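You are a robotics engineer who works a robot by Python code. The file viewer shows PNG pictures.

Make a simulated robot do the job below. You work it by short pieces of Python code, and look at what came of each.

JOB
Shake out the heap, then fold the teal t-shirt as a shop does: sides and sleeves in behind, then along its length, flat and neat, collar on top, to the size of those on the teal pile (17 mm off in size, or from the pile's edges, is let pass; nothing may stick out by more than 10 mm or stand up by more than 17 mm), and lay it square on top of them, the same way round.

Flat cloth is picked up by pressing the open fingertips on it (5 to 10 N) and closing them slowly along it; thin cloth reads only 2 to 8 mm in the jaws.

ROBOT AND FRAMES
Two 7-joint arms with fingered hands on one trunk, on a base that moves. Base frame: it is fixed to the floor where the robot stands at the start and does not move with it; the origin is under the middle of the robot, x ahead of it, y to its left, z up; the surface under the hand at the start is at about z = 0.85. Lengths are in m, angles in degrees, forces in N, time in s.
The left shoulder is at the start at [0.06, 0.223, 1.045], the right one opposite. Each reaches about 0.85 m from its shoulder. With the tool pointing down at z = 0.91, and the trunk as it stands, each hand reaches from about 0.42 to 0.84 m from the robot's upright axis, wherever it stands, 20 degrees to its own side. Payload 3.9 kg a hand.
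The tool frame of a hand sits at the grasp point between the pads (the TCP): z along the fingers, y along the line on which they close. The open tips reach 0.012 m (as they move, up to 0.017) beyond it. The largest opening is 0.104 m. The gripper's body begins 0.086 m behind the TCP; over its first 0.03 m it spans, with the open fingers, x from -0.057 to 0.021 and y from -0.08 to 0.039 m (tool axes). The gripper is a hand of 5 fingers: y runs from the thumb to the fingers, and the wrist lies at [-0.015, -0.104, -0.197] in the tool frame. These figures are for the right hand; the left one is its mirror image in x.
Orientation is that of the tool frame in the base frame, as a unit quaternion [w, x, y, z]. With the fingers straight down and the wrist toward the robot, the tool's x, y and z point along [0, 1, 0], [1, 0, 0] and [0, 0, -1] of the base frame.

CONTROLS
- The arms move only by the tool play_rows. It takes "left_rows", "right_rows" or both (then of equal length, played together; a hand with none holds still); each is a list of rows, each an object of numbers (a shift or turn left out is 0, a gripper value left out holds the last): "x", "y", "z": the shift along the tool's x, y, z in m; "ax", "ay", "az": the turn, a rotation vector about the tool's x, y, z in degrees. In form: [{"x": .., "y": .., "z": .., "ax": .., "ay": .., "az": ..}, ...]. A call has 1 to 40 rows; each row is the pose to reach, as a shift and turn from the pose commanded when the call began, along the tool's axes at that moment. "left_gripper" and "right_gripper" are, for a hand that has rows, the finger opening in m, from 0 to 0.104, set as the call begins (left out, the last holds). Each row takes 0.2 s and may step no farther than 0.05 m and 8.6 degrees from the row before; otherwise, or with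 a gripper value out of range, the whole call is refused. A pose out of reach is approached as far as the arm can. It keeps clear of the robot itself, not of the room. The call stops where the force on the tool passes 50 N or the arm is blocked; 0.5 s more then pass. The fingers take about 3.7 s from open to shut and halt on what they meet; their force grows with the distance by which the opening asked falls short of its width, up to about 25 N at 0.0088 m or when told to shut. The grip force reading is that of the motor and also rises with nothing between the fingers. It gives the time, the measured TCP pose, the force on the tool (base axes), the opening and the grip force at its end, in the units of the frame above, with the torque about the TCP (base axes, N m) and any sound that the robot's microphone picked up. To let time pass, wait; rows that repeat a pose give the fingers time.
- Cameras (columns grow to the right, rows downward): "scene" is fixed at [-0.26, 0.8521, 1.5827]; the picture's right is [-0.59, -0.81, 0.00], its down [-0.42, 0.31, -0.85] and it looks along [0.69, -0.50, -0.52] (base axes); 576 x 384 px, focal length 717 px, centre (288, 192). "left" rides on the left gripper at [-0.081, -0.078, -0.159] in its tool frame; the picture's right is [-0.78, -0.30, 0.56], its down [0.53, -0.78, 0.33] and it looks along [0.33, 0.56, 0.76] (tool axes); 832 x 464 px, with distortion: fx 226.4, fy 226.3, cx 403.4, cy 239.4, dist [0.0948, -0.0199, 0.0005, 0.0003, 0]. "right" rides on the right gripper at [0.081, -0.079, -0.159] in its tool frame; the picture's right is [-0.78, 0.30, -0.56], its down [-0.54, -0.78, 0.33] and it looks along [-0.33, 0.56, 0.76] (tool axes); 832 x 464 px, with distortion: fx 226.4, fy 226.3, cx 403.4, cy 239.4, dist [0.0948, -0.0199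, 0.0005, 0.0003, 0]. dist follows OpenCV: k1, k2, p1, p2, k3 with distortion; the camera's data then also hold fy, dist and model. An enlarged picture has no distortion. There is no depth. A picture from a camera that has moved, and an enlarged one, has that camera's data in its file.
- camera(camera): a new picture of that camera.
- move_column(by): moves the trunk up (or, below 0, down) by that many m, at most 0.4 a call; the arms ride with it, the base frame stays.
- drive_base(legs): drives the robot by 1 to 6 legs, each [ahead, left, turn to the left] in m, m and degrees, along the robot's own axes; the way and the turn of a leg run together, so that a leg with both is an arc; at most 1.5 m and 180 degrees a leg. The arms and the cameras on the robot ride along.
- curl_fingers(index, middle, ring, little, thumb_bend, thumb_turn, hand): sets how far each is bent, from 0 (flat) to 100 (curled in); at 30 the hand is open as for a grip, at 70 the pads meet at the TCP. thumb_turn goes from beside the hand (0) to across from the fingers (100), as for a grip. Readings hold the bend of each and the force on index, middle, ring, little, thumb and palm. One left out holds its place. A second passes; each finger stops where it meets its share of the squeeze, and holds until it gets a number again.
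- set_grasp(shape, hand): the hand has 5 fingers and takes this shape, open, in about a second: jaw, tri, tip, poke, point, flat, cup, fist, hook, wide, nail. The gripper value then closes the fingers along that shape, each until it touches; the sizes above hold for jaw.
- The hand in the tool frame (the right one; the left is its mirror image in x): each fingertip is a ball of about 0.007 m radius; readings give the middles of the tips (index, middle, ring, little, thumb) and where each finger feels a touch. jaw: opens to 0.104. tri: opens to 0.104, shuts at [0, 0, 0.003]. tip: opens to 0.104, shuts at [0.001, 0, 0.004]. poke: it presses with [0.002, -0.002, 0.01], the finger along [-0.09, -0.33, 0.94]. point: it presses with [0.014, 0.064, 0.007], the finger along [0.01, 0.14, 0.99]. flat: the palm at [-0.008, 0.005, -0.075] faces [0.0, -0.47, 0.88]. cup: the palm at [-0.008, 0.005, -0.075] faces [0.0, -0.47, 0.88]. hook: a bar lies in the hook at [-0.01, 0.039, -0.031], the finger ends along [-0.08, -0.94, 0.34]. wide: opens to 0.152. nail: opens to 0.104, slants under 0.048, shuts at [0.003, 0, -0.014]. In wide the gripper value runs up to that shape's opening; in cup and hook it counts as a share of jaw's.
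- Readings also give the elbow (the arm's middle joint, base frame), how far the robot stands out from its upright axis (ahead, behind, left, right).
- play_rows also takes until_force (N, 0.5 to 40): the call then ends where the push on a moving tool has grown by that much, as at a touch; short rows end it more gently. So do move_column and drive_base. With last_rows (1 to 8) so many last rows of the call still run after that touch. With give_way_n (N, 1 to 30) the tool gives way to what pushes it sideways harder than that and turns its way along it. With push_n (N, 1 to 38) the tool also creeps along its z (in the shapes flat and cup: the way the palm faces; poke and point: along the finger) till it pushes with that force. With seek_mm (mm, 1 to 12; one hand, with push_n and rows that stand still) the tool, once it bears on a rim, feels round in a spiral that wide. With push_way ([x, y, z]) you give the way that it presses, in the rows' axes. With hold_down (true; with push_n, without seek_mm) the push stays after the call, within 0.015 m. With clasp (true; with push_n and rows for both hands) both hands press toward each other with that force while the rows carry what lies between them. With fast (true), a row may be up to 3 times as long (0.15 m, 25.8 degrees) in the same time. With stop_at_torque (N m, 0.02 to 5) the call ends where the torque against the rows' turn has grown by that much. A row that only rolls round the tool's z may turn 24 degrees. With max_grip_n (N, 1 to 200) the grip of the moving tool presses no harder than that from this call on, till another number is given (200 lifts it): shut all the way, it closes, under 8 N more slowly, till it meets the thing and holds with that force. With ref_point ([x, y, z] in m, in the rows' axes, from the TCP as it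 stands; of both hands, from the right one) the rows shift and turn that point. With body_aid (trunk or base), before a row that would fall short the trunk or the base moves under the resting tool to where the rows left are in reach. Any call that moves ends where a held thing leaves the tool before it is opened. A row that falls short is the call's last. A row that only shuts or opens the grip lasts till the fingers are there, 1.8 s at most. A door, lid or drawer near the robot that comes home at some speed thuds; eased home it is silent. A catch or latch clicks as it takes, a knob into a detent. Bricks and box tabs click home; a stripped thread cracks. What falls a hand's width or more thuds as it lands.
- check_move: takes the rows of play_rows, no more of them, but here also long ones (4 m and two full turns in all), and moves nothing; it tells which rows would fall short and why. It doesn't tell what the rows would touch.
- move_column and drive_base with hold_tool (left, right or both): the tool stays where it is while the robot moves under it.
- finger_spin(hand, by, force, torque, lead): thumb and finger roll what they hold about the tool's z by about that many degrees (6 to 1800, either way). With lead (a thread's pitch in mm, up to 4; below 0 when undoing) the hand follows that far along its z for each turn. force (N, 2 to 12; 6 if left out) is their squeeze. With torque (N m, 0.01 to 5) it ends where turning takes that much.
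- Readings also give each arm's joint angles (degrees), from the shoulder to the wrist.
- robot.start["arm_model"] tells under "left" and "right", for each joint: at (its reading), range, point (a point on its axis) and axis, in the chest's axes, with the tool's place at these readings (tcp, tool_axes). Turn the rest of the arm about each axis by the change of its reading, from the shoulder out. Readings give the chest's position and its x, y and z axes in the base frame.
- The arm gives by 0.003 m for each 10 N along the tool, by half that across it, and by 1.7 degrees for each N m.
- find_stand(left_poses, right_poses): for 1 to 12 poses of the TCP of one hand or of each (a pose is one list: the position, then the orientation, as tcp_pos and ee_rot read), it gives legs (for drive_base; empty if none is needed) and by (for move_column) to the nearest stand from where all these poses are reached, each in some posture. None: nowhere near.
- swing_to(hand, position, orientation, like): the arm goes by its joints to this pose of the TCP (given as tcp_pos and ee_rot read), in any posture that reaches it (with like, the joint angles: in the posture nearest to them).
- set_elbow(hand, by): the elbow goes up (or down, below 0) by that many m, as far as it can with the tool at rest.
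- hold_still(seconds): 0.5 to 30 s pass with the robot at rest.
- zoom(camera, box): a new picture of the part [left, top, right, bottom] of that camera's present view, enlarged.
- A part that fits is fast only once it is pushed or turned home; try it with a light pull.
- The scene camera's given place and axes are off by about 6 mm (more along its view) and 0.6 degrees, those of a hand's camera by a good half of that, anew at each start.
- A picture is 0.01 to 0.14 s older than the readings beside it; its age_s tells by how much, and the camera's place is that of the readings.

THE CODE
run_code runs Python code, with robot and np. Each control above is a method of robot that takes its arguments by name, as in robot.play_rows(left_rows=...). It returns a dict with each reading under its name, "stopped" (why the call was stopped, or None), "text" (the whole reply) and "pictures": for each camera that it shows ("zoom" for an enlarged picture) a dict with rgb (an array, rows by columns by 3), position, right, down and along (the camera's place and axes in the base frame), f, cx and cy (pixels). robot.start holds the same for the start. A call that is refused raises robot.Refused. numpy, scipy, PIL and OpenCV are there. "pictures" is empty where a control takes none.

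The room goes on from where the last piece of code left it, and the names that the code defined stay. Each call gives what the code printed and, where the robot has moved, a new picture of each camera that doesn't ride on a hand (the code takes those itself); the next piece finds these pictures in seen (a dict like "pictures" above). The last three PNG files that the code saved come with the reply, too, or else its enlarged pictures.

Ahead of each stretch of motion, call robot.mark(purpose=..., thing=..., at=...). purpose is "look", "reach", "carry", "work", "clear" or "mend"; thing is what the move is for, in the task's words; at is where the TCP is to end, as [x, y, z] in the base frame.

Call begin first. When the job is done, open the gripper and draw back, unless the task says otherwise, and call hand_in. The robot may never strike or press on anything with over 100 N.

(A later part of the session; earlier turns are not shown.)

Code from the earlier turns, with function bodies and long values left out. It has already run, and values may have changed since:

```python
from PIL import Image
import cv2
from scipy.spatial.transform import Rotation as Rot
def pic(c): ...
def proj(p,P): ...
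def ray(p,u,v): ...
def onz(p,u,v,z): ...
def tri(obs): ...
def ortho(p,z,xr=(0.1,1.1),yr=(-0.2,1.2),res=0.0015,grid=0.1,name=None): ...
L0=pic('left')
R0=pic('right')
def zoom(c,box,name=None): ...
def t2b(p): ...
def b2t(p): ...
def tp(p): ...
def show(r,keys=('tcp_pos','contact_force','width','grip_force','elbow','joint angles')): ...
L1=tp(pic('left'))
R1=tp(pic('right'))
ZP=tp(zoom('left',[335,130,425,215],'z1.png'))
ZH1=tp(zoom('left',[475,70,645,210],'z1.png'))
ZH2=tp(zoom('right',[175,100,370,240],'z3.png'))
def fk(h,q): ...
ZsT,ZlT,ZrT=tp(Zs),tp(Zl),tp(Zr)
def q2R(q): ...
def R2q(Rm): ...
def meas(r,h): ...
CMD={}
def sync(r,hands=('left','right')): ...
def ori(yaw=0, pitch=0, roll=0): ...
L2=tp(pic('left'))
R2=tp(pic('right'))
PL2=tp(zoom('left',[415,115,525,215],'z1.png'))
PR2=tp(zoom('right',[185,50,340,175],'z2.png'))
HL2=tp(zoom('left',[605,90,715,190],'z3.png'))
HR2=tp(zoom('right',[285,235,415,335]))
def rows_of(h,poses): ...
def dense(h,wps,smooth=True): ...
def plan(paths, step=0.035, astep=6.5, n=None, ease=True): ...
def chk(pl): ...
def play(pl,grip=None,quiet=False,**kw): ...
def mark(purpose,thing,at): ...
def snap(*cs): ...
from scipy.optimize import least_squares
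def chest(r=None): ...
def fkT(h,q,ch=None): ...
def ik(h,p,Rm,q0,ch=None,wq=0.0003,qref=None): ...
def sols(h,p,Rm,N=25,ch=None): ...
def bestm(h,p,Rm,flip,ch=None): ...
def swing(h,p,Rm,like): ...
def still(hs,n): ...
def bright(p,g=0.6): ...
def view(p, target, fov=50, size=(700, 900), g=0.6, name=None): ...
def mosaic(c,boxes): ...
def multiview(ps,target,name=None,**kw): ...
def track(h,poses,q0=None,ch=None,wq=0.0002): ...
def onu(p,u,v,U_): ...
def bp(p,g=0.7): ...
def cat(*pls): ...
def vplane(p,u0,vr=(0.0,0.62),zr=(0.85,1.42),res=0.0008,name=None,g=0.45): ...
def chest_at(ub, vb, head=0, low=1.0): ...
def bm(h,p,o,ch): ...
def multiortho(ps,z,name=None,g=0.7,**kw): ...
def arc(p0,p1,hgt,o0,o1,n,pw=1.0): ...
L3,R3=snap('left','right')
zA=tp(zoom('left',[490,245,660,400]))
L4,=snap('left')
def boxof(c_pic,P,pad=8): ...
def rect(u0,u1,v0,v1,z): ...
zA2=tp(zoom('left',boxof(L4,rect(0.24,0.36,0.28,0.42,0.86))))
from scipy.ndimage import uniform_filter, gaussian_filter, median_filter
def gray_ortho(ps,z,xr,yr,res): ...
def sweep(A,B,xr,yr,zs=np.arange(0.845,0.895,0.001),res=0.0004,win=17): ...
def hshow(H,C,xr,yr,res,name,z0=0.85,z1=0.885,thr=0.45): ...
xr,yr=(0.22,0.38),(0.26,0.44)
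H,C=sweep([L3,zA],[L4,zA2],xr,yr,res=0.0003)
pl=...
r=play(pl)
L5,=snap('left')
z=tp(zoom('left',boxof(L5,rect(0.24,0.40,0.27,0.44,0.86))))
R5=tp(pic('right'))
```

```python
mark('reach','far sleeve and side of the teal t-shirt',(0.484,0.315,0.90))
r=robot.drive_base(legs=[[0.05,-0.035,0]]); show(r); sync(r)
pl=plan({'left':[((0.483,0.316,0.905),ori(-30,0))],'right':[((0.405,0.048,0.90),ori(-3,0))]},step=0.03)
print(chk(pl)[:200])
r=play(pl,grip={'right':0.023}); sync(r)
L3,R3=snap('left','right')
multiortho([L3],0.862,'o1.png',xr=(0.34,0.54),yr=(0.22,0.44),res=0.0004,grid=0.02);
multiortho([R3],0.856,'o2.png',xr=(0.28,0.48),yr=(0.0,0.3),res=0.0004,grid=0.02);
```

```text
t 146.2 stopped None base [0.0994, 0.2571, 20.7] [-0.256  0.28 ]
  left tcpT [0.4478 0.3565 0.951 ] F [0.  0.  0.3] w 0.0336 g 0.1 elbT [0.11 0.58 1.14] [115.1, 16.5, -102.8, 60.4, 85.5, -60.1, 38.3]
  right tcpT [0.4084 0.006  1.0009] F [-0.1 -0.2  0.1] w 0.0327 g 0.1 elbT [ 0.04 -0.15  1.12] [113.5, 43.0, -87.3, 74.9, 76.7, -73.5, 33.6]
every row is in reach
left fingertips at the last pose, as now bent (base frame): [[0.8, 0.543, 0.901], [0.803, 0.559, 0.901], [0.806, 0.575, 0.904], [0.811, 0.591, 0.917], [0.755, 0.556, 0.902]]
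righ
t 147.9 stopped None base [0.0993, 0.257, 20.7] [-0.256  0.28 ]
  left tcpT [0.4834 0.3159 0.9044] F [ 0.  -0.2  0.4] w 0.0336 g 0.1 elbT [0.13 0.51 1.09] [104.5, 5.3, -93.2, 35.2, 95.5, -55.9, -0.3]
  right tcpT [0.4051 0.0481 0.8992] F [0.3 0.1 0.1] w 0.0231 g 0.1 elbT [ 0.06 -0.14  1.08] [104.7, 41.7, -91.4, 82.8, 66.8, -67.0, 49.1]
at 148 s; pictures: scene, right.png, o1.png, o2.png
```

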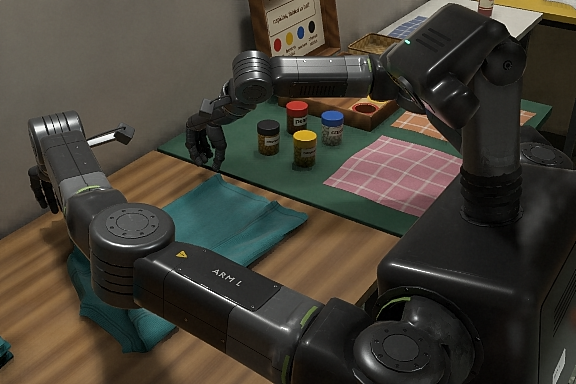

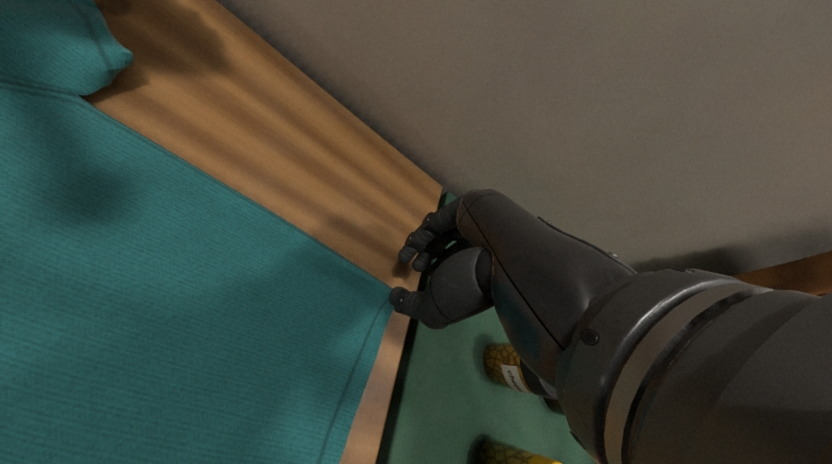

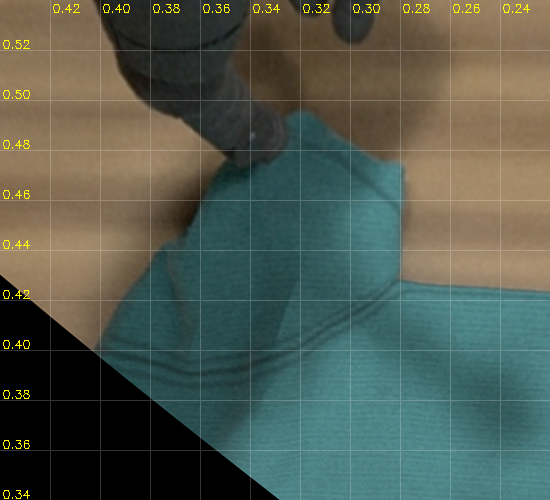

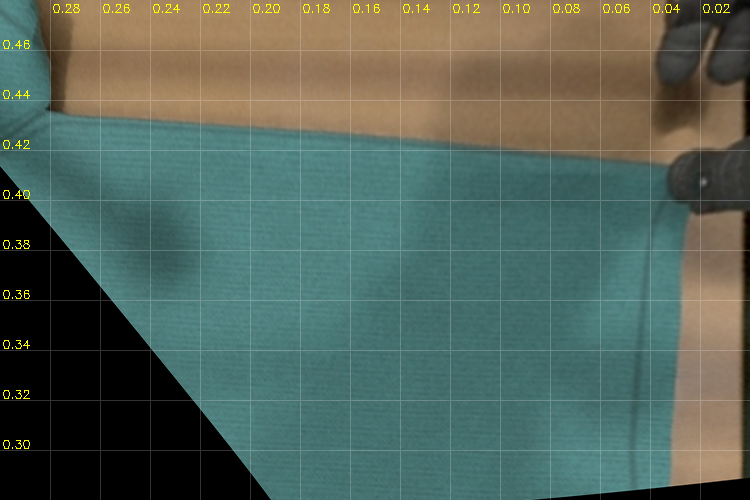

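```python
pl=plan({'left':[((0.481,0.317,0.868),ori(-30,0))],'right':[((0.405,0.046,0.867),ori(-3,0))]},n=3,ease=False)
r=play(pl)
mark('work','far sleeve and side of the teal t-shirt',(0.481,0.317,0.863))
r=play(still(['left','right'],4),push_n=7)
r=play(still(['left','right'],4),grip={'left':0.0,'right':0.0},push_n=7)
zl=tp(zoom('left',[350,190,560,350])); Image.fromarray(bright(zl,0.55)).save('z1.png')
zr=tp(zoom('right',[300,200,480,340])); Image.fromarray(bright(zr,0.55)).save('z2.png')
```

```text
t 148.9 stopped None base [0.0993, 0.257, 20.7] [-0.256  0.28 ]
  left tcpT [0.4818 0.3168 0.868 ] F [-0.  -0.1  0.3] w 0.0336 g 0.0 elbT [0.13 0.53 1.07] [101.3, 7.2, -93.9, 39.2, 92.6, -51.9, 2.4]
  right tcpT [0.405  0.0461 0.8672] F [ 0.1  0.1 -0.2] w 0.0231 g 0.1 elbT [ 0.06 -0.15  1.07] [101.4, 42.2, -91.9, 83.2, 64.1, -64.2, 50.5]
left off target by [-0.0006 -0.0003 -0.005 ]
right off target by [-0.0003  0.0001 -0.0043]
t 150.2 stopped None base [0.0993, 0.257, 20.7] [-0.256  0.28 ]
  left tcpT [0.4804 0.3167 0.863 ] F [-0.6  0.2  7.7] w 0.0339 g 0.1 elbT [0.13 0.52 1.06] [100.5, 6.8, -93.8, 38.5, 92.3, -51.6, 2.0]
  right tcpT [0.4047 0.0461 0.8627] F [ 0.5 -0.9  7.5] w 0.0231 g 0.0 elbT [ 0.06 -0.15  1.06] [100.6, 41.9, -91.9, 82.7, 63.7, -63.7, 50.5]
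left off target by [0.0003 0.0008 0.    ]
right off target by [-0.0001  0.0005 -0.0003]
t 153.2 stopped None base [0.0993, 0.257, 20.7] [-0.256  0.28 ]
  left tcpT [0.4807 0.3176 0.863 ] F [-0.3  0.6  7.2] w 0.0 g 24.9 elbT [0.13 0.53 1.06] [100.5, 7.0, -93.7, 38.8, 92.2, -51.4, 2.2]
  right tcpT [0.4046 0.0466 0.8624] F [-1.2  0.3  7.2] w 0.0 g 24.9 elbT [ 0.06 -0.15  1.06] [100.6, 42.0, -91.8, 82.8, 63.6, -63.6, 50.5]
at 154 s; pictures: scene, z1.png, z2.png
```

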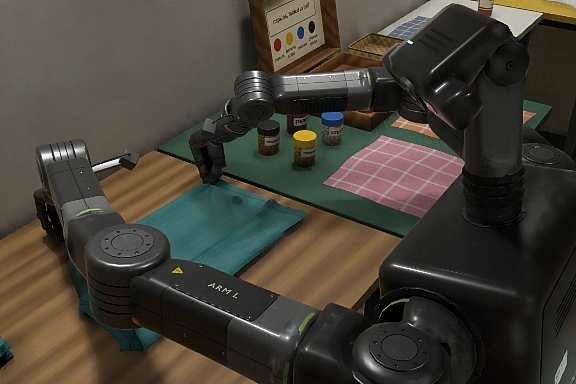

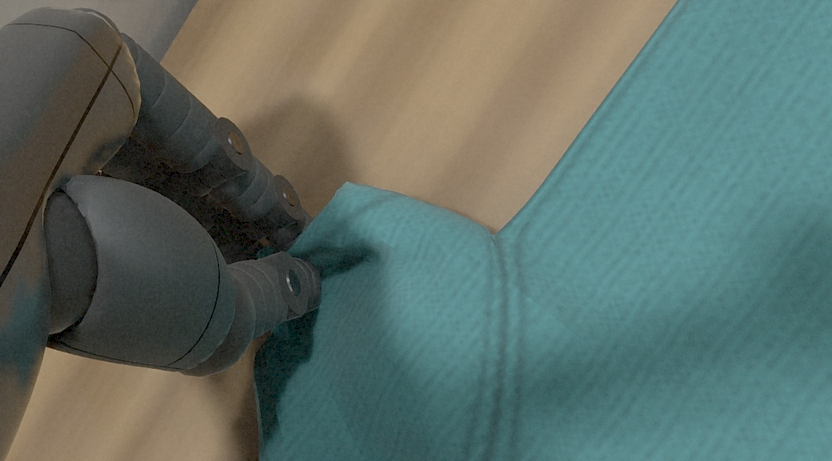

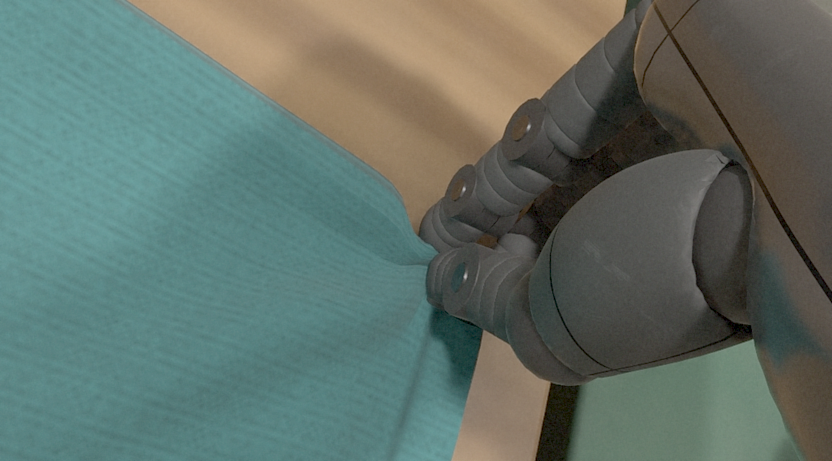

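```python
mark('work','far side and sleeve of the teal t-shirt',(0.282,0.319,0.893))
pl={'left':arc(CMD['left'][0]+[0,0,0.003],(0.284,0.319,0.897),0.08,(-30,0,0),(22,0,0),16,pw=0.9),'right':arc(CMD['right'][0]+[0,0,0.003],(0.352,0.048,0.884),0.018,(-3,0,0),(0,0,0),16,pw=0.7)}
print(chk(pl)[:200])
r=play(pl); sync(r)
L3,R3=snap('left','right')
multiortho([R3,L3],0.859,'o1.png',xr=(0.14,0.48),yr=(-0.01,0.52),res=0.0006,grid=0.02);
```

```text
every row is in reach
left fingertips at the last pose, as now bent (base frame): [[0.598, 0.482, 0.89], [0.585, 0.494, 0.89], [0.572, 0.503, 0.894], [0.564, 0.517, 0.906], [0.586, 0.479, 0.891]]
righ
t 157.2 stopped None base [0.0993, 0.257, 20.7] [-0.256  0.28 ]
  left tcpT [0.2843 0.3185 0.894 ] F [-0.1 -0.4  0.3] w 0.0 g 25.0 elbT [0.1  0.58 1.17] [120.2, 16.1, -109.0, 99.9, 72.1, -83.4, 107.0]
  right tcpT [0.3527 0.0478 0.8785] F [ 0.6 -0.7  0.1] w 0.0 g 25.3 elbT [ 0.03 -0.18  1.07] [102.3, 49.4, -91.0, 97.3, 63.1, -67.2, 53.5]
at 157 s; pictures: scene, left.png, right.png, o1.png
```

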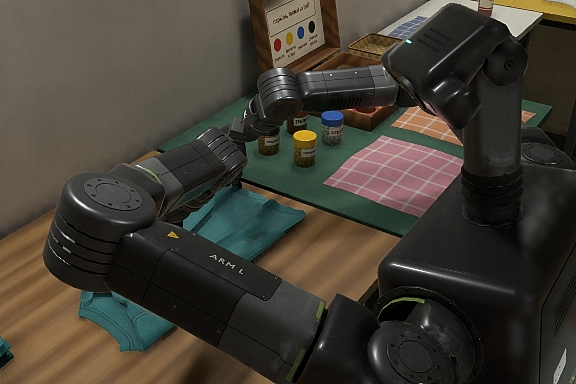

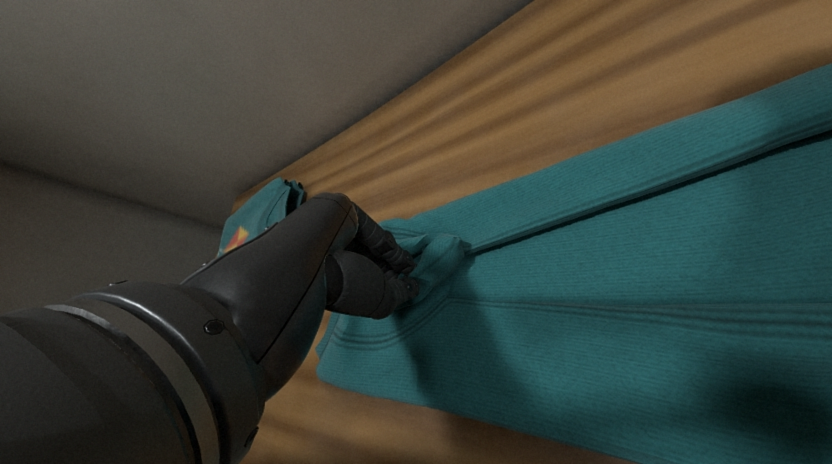

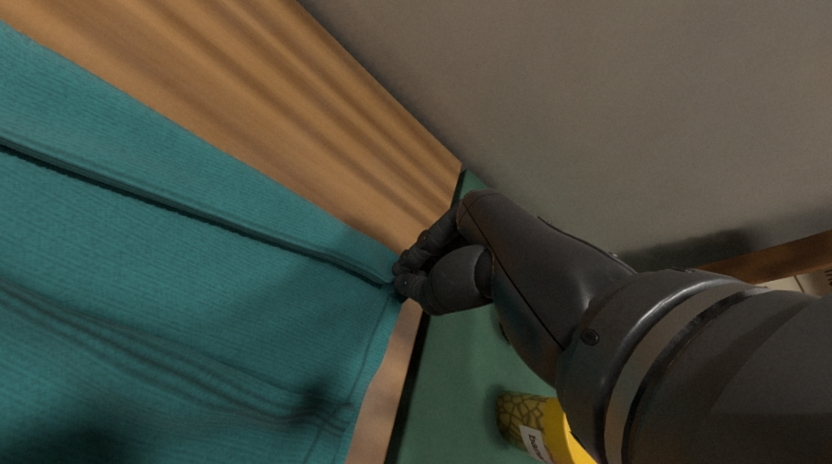

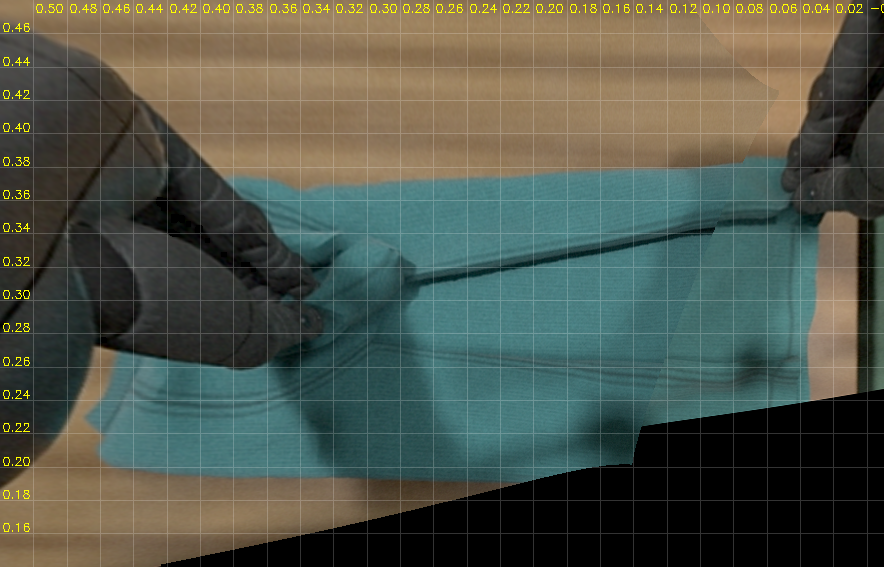

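```python
S3=tp(pic('scene'))
zs=tp(zoom('scene',[60,260,200,360])); Image.fromarray(bright(zs,0.6)).save('z1.png')
zs2=tp(zoom('scene',[170,170,320,280]))
multiortho([S3,zs,zs2],0.859,'o1.png',xr=(0.14,0.48),yr=(-0.01,0.52),res=0.0006,grid=0.02);
```

```text
at 157 s; pictures: z1.png, o1.png
```

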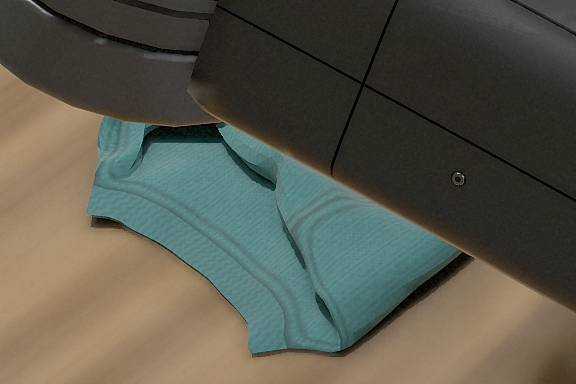

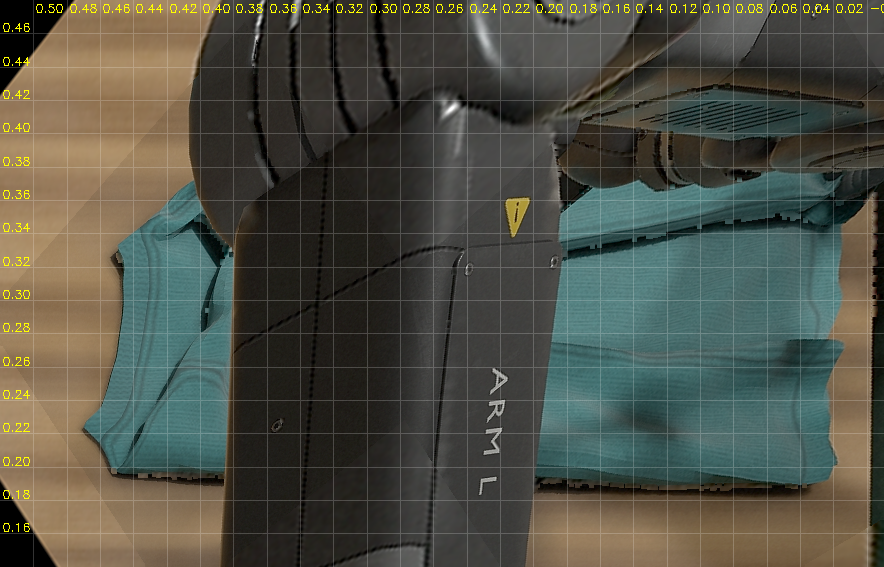

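```python
pl=plan({'left':[((0.272,0.321,0.888),ori(26,0)),((0.262,0.322,0.879),ori(28,0))],'right':[((0.336,0.049,0.878),ori(0,0)),((0.320,0.05,0.874),ori(0,0))]},n=5,ease=False)
r=play(pl); sync(r)
L3,R3=snap('left','right')
multiortho([R3,L3],0.859,'o1.png',xr=(0.14,0.48),yr=(-0.01,0.52),res=0.0006,grid=0.02);
```

```text
t 158.6 stopped None base [0.0993, 0.257, 20.7] [-0.256  0.28 ]
  left tcpT [0.2614 0.3219 0.8788] F [ 0.1 -0.3  0.4] w 0.0 g 24.9 elbT [0.1  0.57 1.16] [119.3, 15.2, -109.6, 103.7, 71.9, -87.6, 116.5]
  right tcpT [0.3198 0.0496 0.875 ] F [0.5 0.  0. ] w 0.0 g 24.8 elbT [ 0.01 -0.19  1.07] [101.7, 53.1, -90.6, 105.5, 61.0, -69.2, 57.8]
at 159 s; pictures: scene, left.png, right.png, o1.png
```

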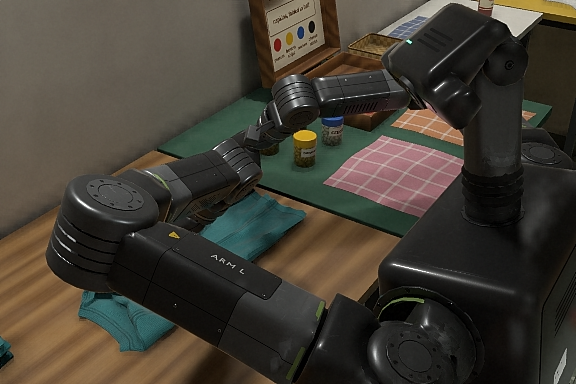

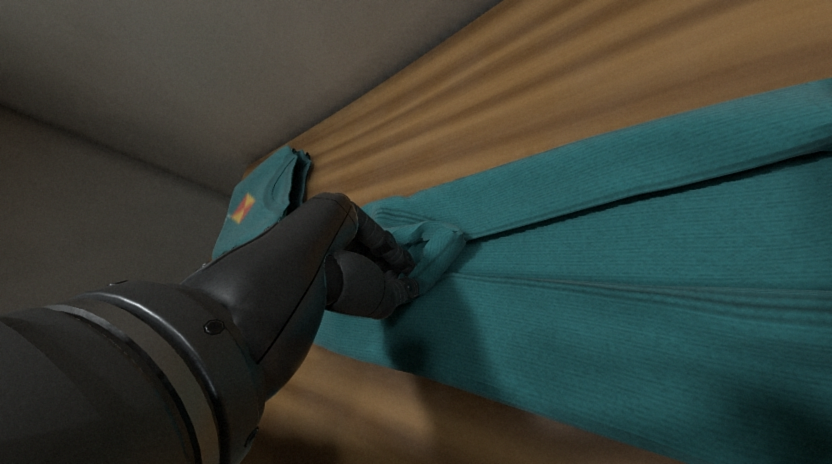

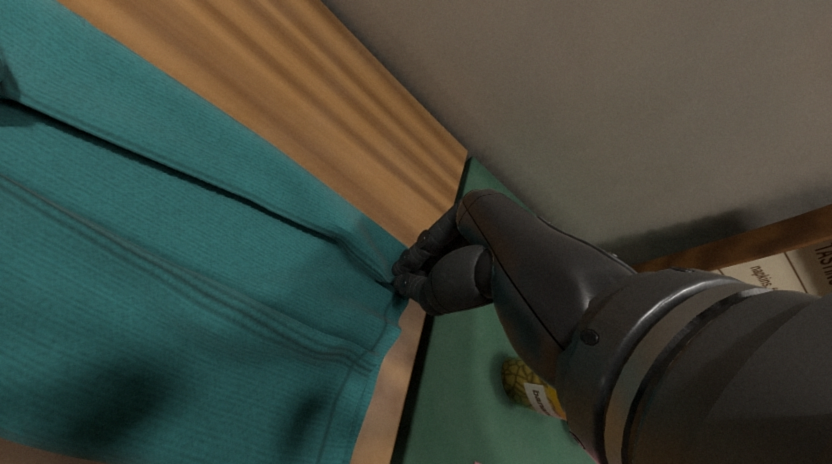

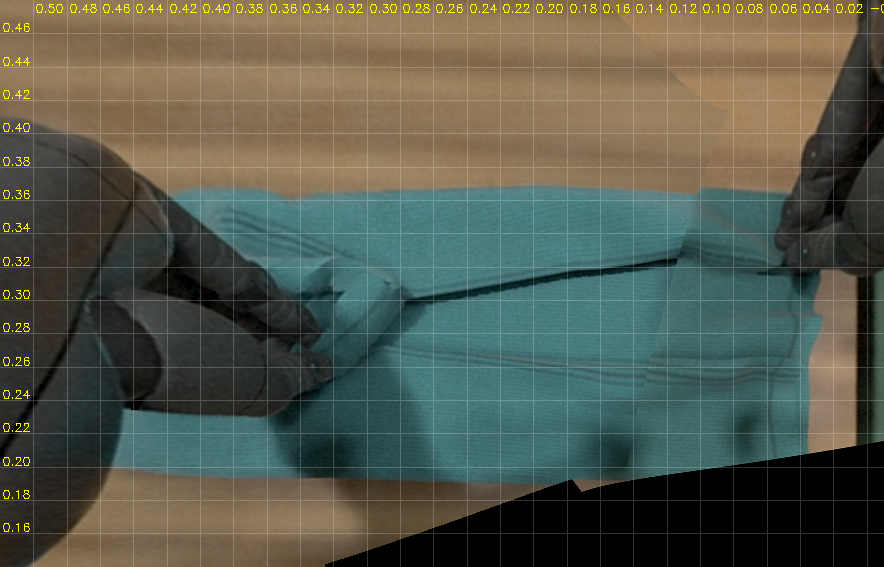

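```python
mark('clear','teal t-shirt',(0.22,0.33,0.98))
pl=plan({'left':[((0.249,0.316,0.878),ori(28,0))],'right':[((0.308,0.05,0.874),ori(0,0))]},n=6,ease=False)
r=play(pl,grip={'left':0.03,'right':0.028})
pl=plan({'left':[((0.215,0.302,0.877),ori(28,0)),((0.205,0.30,0.905),ori(25,0)),((0.22,0.42,0.98),ori(-5,0))],'right':[((0.278,0.05,0.874),ori(0,0)),((0.268,0.05,0.90),ori(0,0)),((0.22,0.10,1.02),ori(10,0))]},step=0.022)
print(chk(pl)[:100])
r=play(pl); sync(r)
L3,R3=snap('left','right')
multiortho([R3,L3],0.860,'o1.png',xr=(0.14,0.48),yr=(-0.01,0.52),res=0.0006,grid=0.02);
```

```text
t 160.5 stopped None base [0.0993, 0.257, 20.7] [-0.256  0.28 ]
  left tcpT [0.2493 0.3154 0.8782] F [-0.  -0.4  0.7] w 0.0321 g 0.0 elbT [0.1  0.57 1.16] [119.3, 14.2, -109.0, 105.1, 72.5, -89.2, 119.0]
  right tcpT [0.3084 0.0499 0.874 ] F [ 0.4 -0.5 -0.5] w 0.0294 g 0.0 elbT [ 0.01 -0.2   1.07] [101.5, 54.4, -90.4, 108.1, 60.5, -70.0, 59.1]
every row is in reach
left fingertips at the last pose, as now bent (base frame): [[0.518, 0.557, 0.
t 164.1 stopped None base [0.0993, 0.257, 20.7] [-0.256  0.28 ]
  left tcpT [0.2197 0.4203 0.9796] F [-0.1 -0.4  0.2] w 0.0276 g 0.2 elbT [0.01 0.73 1.18] [129.3, 46.5, -101.1, 121.7, 78.0, -75.8, 73.2]
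  right tcpT [0.2201 0.1009 1.0196] F [ 0.5 -0.3 -0.2] w 0.0297 g 0.0 elbT [-0.   -0.19  1.13] [118.0, 53.8, -80.7, 118.8, 80.8, -85.4, 56.4]
at 164 s; pictures: scene, left.png, right.png, o1.png
```

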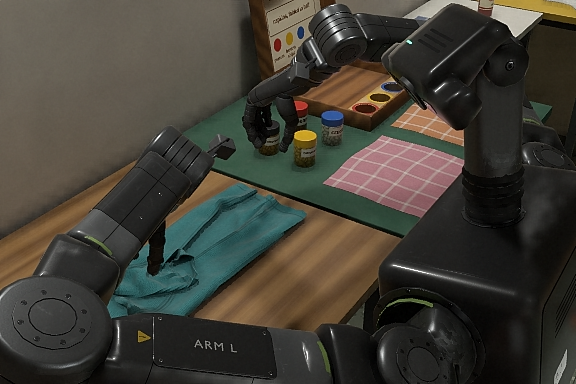

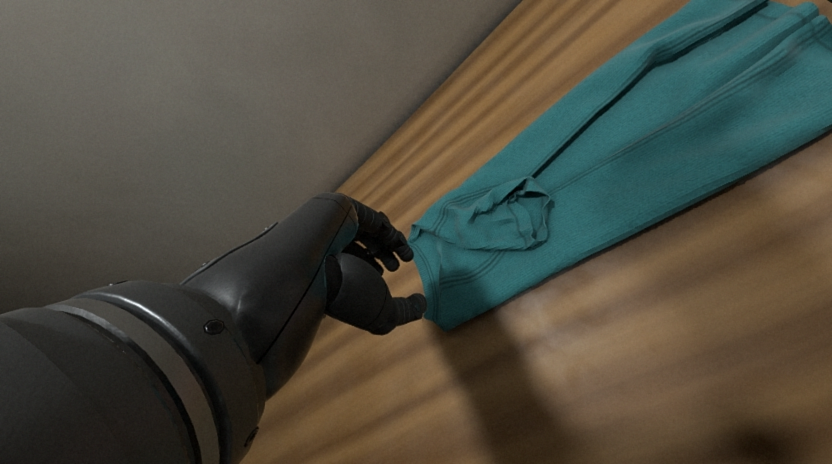

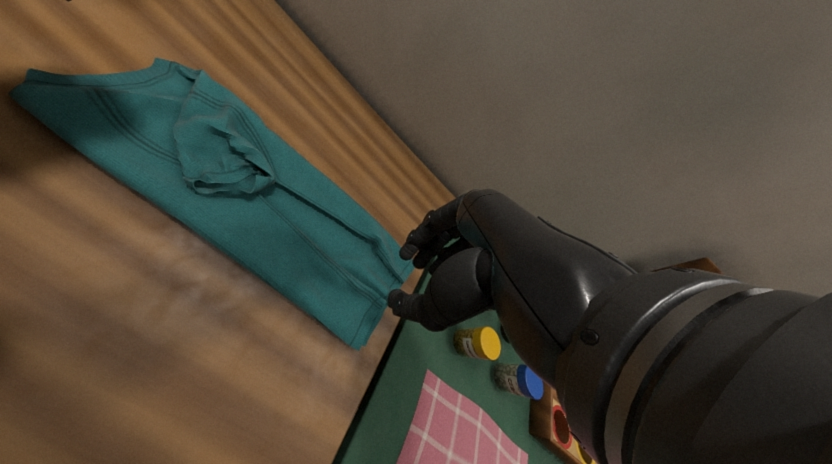

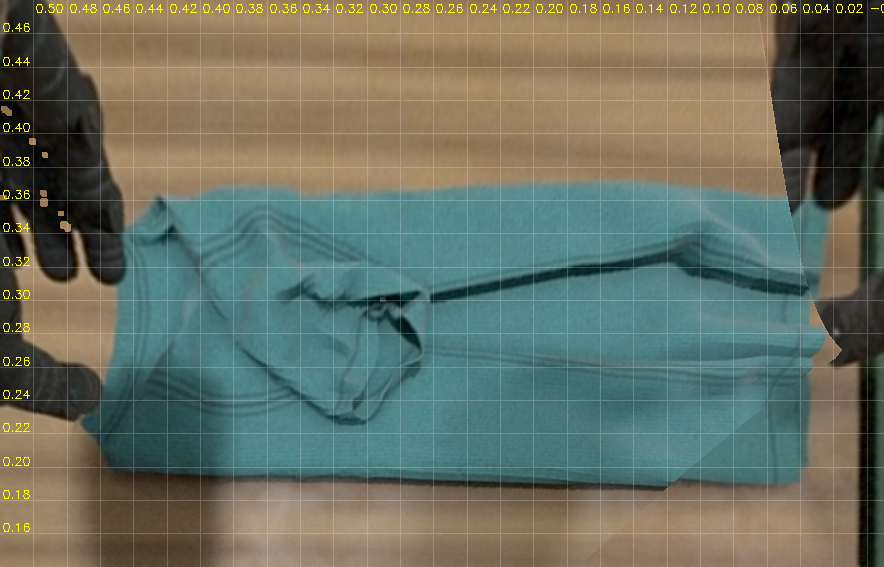

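```python
RG=rect(0.21,0.38,0.26,0.46,0.865)
zl=tp(zoom('left',boxof(L3,RG,2))); Image.fromarray(bright(zl,0.6)).save('z1.png')
zr=tp(zoom('right',boxof(R3,RG,2))); Image.fromarray(bright(zr,0.7)).save('z2.png')
xr,yr=(0.18,0.39),(0.24,0.48)
H,C=sweep([L3,zl],[R3,zr],xr,yr,res=0.0004,win=13); hshow(H,C,xr,yr,0.0004,'h1.png',thr=0.35)
```

```text
at 164 s; pictures: z1.png, z2.png, h1.png
```

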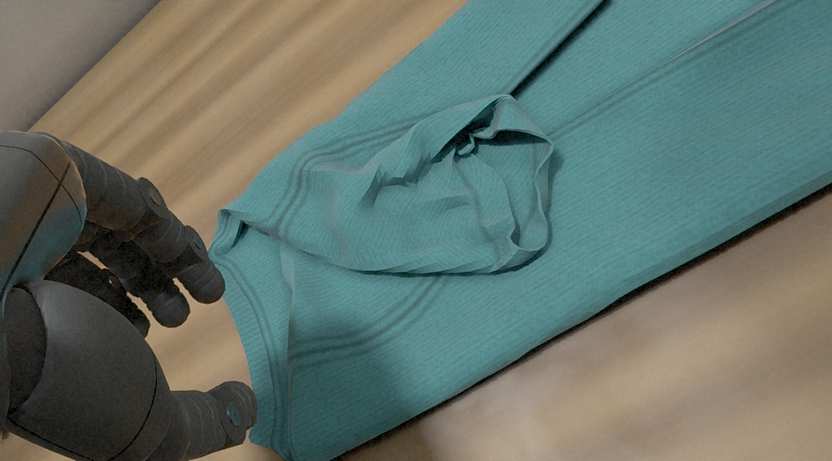

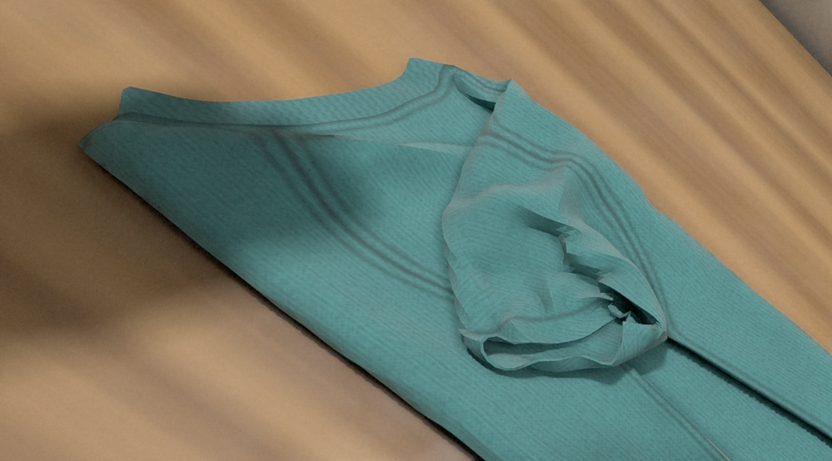

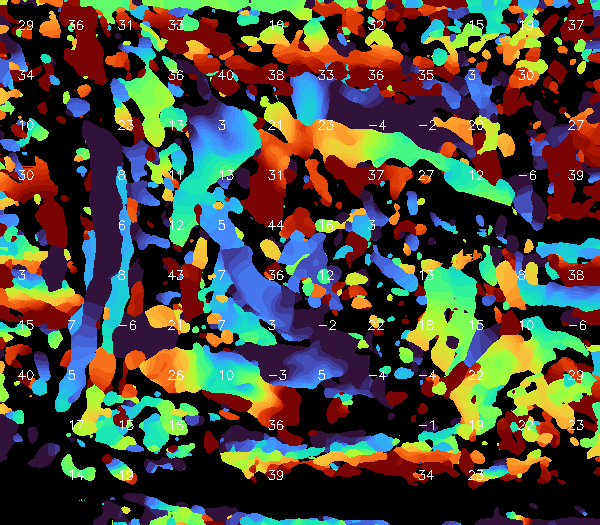

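```python
G0={'L0':('L',tp(L0)),'R0':('R',tp(R0)),'L1':('L',L1),'R1':('R',R1),'L2':('L',L2),'R2':('R',R2),'Zl':('L',ZlT),'Zr':('R',ZrT),'ZP':('L',ZP),'ZH1':('L',ZH1),'ZH2':('R',ZH2),'PL2':('L',PL2),'PR2':('R',PR2),'HL2':('L',HL2),'HR2':('R',HR2)}
zfl=tp(zoom('left',[560,0,832,200])); zfr=tp(zoom('right',[220,140,420,350])); zpl=None
G1={'L3':('L',L3),'R3':('R',R3),'zl':('L',zl),'zr':('R',zr),'zfl':('L',zfl),'zfr':('R',zfr)}
def matches(pa,pb,z,xr,yr,res,srch,tw=12,maxn=60,thr=0.8):
    def prep(p):
        g=ortho(p,z,xr=xr,yr=yr,res=res,grid=0).astype(np.float32).mean(-1); ok=cv2.erode((g>14).astype(np.uint8),np.ones((2*tw+5,2*tw+5)))
        g=np.log(g+8); return (gaussian_filter(g,1.0)-gaussian_filter(g,6)).astype(np.float32),ok
    a,oa=prep(pa); b,ob=prep(pb); m=(oa&ob); k=tw+srch+1; m[:k]=0;m[-k:]=0;m[:,:k]=0;m[:,-k:]=0
    if m.sum()<50: return []
    pts=cv2.goodFeaturesToTrack(a,maxn,0.03,12,mask=m,blockSize=9); out=[]
    if pts is None: return []
    for c,r_ in pts[:,0].astype(int):
        T=a[r_-tw:r_+tw+1,c-tw:c+tw+1]; S=b[r_-tw-srch:r_+tw+srch+1,c-tw-srch:c+tw+srch+1]
        R_=cv2.matchTemplate(S,T,cv2.TM_CCOEFF_NORMED); i,j=np.unravel_index(R_.argmax(),R_.shape)
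        if R_[i,j]<thr or min(i,j)==0 or max(i,j)==2*srch: continue
        R2_=R_.copy(); R2_[max(i-4,0):i+5,max(j-4,0):j+5]=-1
        if R2_.max()>R_[i,j]-0.12: continue
        di=0.5*(R_[i-1,j]-R_[i+1,j])/(R_[i-1,j]-2*R_[i,j]+R_[i+1,j]); dj=0.5*(R_[i,j-1]-R_[i,j+1])/(R_[i,j-1]-2*R_[i,j]+R_[i,j+1])
        A=np.array([xr[1]-r_*res,yr[1]-c*res,z]); B=np.array([xr[1]-(r_+i-srch+di)*res,yr[1]-(c+j-srch+dj)*res,z]); out.append((A,B))
    return out
import itertools
M=[]
full=['L0','R0','L1','R1','L2','R2']
for a,b in itertools.combinations(full,2):
    for A,B in matches(G0[a][1],G0[b][1],0.0,(-0.3,0.5),(-0.6,0.8),0.004,9): M.append((G0[a],G0[b],A,B,'floor'))
    for A,B in matches(G0[a][1],G0[b][1],0.853,(0.03,0.27),(-0.45,-0.03),0.0015,9): M.append((G0[a],G0[b],A,B,'free'))
for a,b in itertools.combinations(['ZP','PL2','PR2'],2):
    for A,B in matches(G0[a][1],G0[b][1],0.877,(0.28,0.56),(0.52,0.84),0.0008,14,tw=14,thr=0.75): M.append((G0[a],G0[b],A,B,'free'))
for a,b in [('zl','zr'),('L3','R3'),('zfl','zfr')]:
    for A,B in matches(G1[a][1],G1[b][1],0.861,(0.15,0.42),(0.0,0.5),0.0006,18,tw=16,thr=0.7): M.append((G1[a],G1[b],A,B,'free'))
from collections import Counter
print(len(M),Counter((m[0][0],m[1][0],m[4]) for m in M))
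```

```text
272 Counter({('L', 'R', 'free'): 109, ('L', 'R', 'floor'): 70, ('R', 'R', 'floor'): 24, ('R', 'R', 'free'): 23, ('L', 'L', 'free'): 18, ('L', 'L', 'floor'): 17, ('R', 'L', 'floor'): 11})
at 164 s; pictures: 274_zoom.png, 275_zoom.png
```

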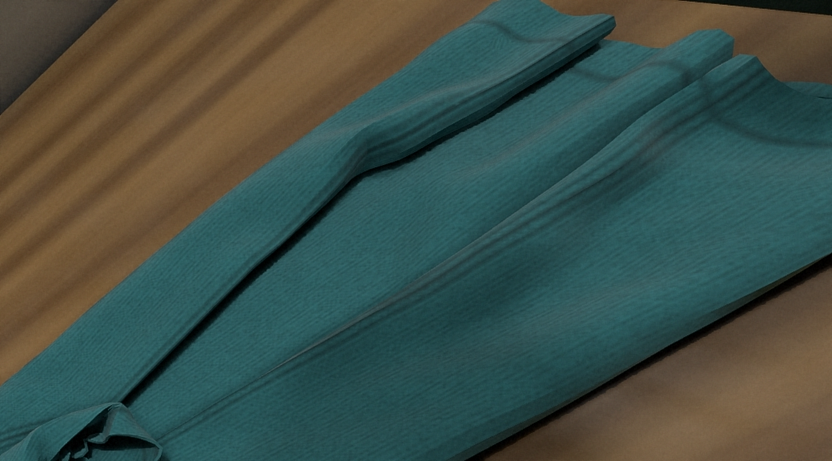

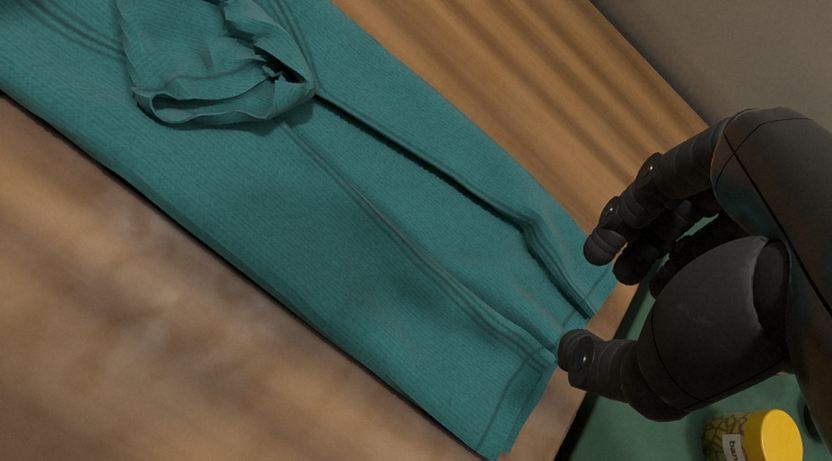

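```python
CAL={'L':np.zeros(6),'R':np.zeros(6)}
def cam_axes(p): return np.stack([p['right'],p['down'],p['along']],1)
def corr(p,x):
    C=cam_axes(p); q=dict(p); C2=C@Rot.from_rotvec(x[:3]).as_matrix()
    q['right'],q['down'],q['along']=C2.T; q['position']=p['position']+C@x[3:]; return q
# table-edge points (on z=0.851) picked earlier: (camera, picture, u, v)
TC=[[('L',tp(L0),728,150),('R',tp(R0),305,296)],[('L',tp(L0),436,95),('R',tp(R0),344,59),('R',R1,458,160)],[('L',PL2,57,288),('L',ZP,123,310),('R',R2,219,13)]]
obs=[]
for (ca,pa),(cb,pb),A,B,k in M:
    da=A-pa['position']; db=B-pb['position']
    obs.append((ca,pa,cam_axes(pa).T@da/np.linalg.norm(da),cb,pb,cam_axes(pb).T@db/np.linalg.norm(db),k))
def resid(x,full=False):
    X={'L':x[:6],'R':x[6:]}; Rm={c:Rot.from_rotvec(X[c][:3]).as_matrix() for c in X}; out=[]
    for ca,pa,da,cb,pb,db,k in obs:
        Ca,Cb=cam_axes(pa),cam_axes(pb); oa=pa['position']+Ca@X[ca][3:]; ob=pb['position']+Cb@X[cb][3:]; a=Ca@Rm[ca]@da; b=Cb@Rm[cb]@db
        if k=='floor':
            A=oa-a*oa[2]/a[2]; B=ob-b*ob[2]/b[2]; out+=list((A-B)[:2]/0.003)
        else:
            n=np.cross(a,b); out.append((ob-oa)@n/np.linalg.norm(n)/0.0006)
    for t in TC:
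        P=np.array([onz(corr(p,X[c]),u,v,0.851) for c,p,u,v in t]); out+=list(((P-P.mean(0))[:,:2]/0.004).ravel())
    pr=np.r_[[0.005]*3,[0.003]*3]
    return np.r_[out,x[:6]/pr,x[6:]/pr]
r0=resid(np.zeros(12)); s=least_squares(resid,np.zeros(12),loss='soft_l1',x_scale=0.003)
s=least_squares(resid,s.x,loss='cauchy',x_scale=0.003)
print(np.median(abs(r0)),np.median(abs(s.fun)),np.percentile(abs(s.fun),80))
sd=np.sqrt(np.diag(np.linalg.inv(s.jac.T@s.jac)))
for i,c in enumerate('LR'): print(c,np.degrees(s.x[6*i:6*i+3]).round(2),(s.x[6*i+3:6*i+6]*1000).round(1),'sd',np.degrees(sd[6*i:6*i+3]).round(2),(sd[6*i+3:6*i+6]*1000).round(1)); CAL[c]=s.x[6*i:6*i+6]
def cl(p): return corr(p,CAL['L'])
def cr(p): return corr(p,CAL['R'])
xr,yr=(0.18,0.39),(0.24,0.48)
H,C=sweep([cl(L3),cl(zl)],[cr(R3),cr(zr)],xr,yr,res=0.0004,win=13); hshow(H,C,xr,yr,0.0004,'h1.png',thr=0.35)
multiortho([cl(L3),cl(zl)],0.868,'o1.png',xr=xr,yr=yr,res=0.0004,grid=0.02);
multiortho([cr(R3),cr(zr)],0.868,'o2.png',xr=xr,yr=yr,res=0.0004,grid=0.02);
```

```text
1.8704422120192725 0.16775315751443864 0.43907436612754164
L [-0.05  0.17  0.34] [-0.4  0.1 -1.5] sd [0.11 0.1  0.04] [1.5 1.7 2. ]
R [ 0.23 -0.34  0.03] [-3.4  3.9 -2.5] sd [0.09 0.09 0.06] [1.3 1.9 2.1]
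at 164 s; pictures: h1.png, o1.png, o2.png
```

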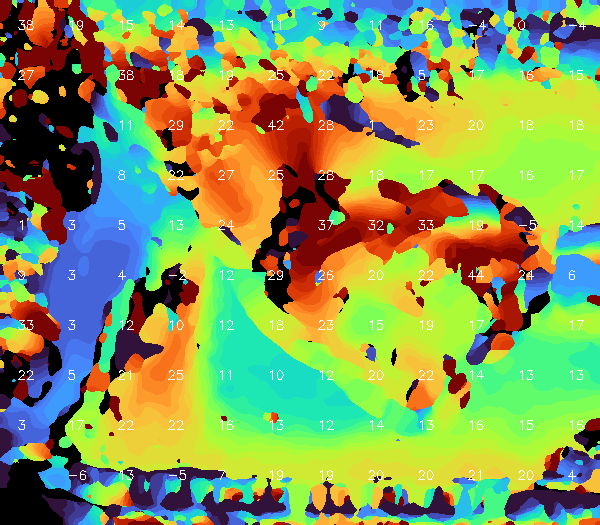

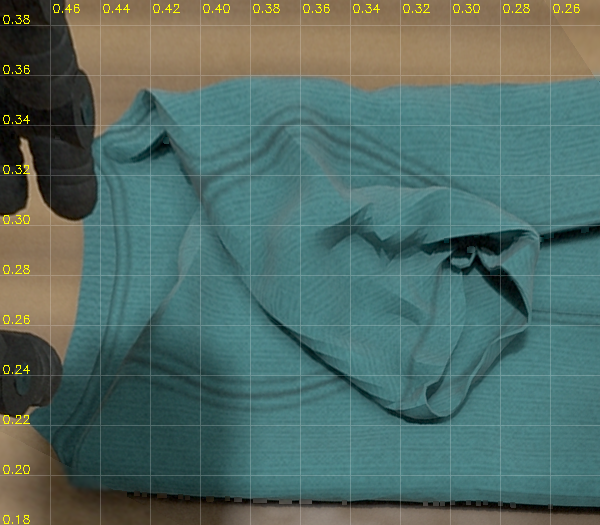

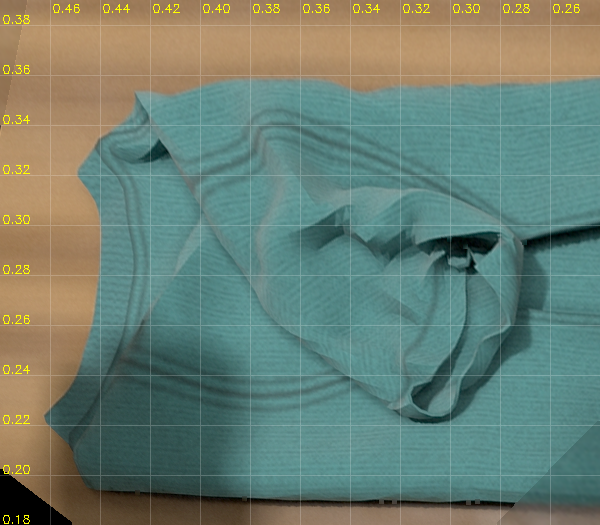

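```python
_tp_raw=tp
def cpic(c):
    p=tp(pic(c)); return corr(p,CAL[c[0].upper()]) if c!='scene' else p
def czoom(c,box):
    p=tp(zoom(c,box)); return corr(p,CAL[c[0].upper()]) if c!='scene' else p
def shots(c,rects):
    p=cpic(c); out=[p]
    for rg in rects:
        try:
            b=boxof(p,rg,4)
            if b[2]-b[0]>20 and b[3]-b[1]>20: out.append(czoom(c,b))
        except Exception as e: print('no zoom',c,e)
    return out
mark('work','far sleeve of the teal t-shirt',(0.18,0.333,0.888))
pl=plan({'left':[((0.29,0.325,0.93),ori(-10,-12)),((0.302,0.311,0.90),ori(-10,-15)),((0.298,0.312,0.8875),ori(-10,-15)),((0.18,0.334,0.8865),ori(-10,-15)),((0.17,0.34,0.91),ori(-10,-12)),((0.21,0.42,0.98),ori(-5,0))]},step=0.02)
print(len(pl['left']),chk(pl)[:200])
```

```text
24 every row is in reach
left fingertips at the last pose, as now bent (base frame): [[0.509, 0.553, 0.976], [0.505, 0.57, 0.976], [0.501, 0.586, 0.98], [0.499, 0.601, 0.992], [0.464, 0.547, 0.976]]
at 164 s; pictures: scene
```

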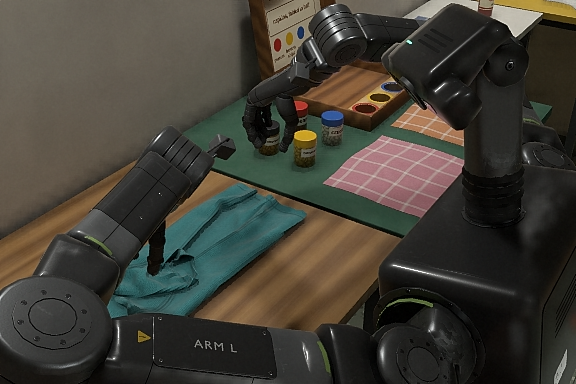

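```python
pl=plan({'left':[((0.29,0.325,0.93),ori(-10,-12)),((0.302,0.311,0.90),ori(-10,-15)),((0.298,0.312,0.8875),ori(-10,-15)),((0.195,0.331,0.8865),ori(-10,-15)),((0.182,0.338,0.91),ori(-10,-12)),((0.21,0.42,0.98),ori(-5,0))]},step=0.02)
r=play(pl,grip={'left':0.06}); sync(r)
RG=rect(0.19,0.37,0.25,0.47,0.865)
A=shots('left',[RG]); B=shots('right',[RG])
xr,yr=(0.17,0.39),(0.24,0.48)
H,C=sweep(A,B,xr,yr,zs=np.arange(0.847,0.90,0.001),res=0.0004,win=13); hshow(H,C,xr,yr,0.0004,'h1.png',thr=0.35)
multiortho(A,0.866,'o1.png',xr=xr,yr=yr,res=0.0004,grid=0.02);
Image.fromarray(bright(B[1],0.7)).save('z2.png')
```

```text
t 169.4 stopped None base [0.0993, 0.257, 20.7] [-0.256  0.28 ]
  left tcpT [0.2104 0.4197 0.98  ] F [ 0.2 -0.3  0.3] w 0.0588 g 0.1 elbT [0.01 0.73 1.18] [130.0, 46.5, -101.2, 122.9, 78.9, -76.6, 73.2]
  right tcpT [0.2201 0.1007 1.019 ] F [ 0.8 -0.4 -0.2] w 0.0297 g 0.1 elbT [-0.   -0.19  1.13] [117.9, 53.9, -80.8, 118.9, 80.7, -85.3, 56.4]
at 169 s; pictures: scene, h1.png, o1.png, z2.png
```

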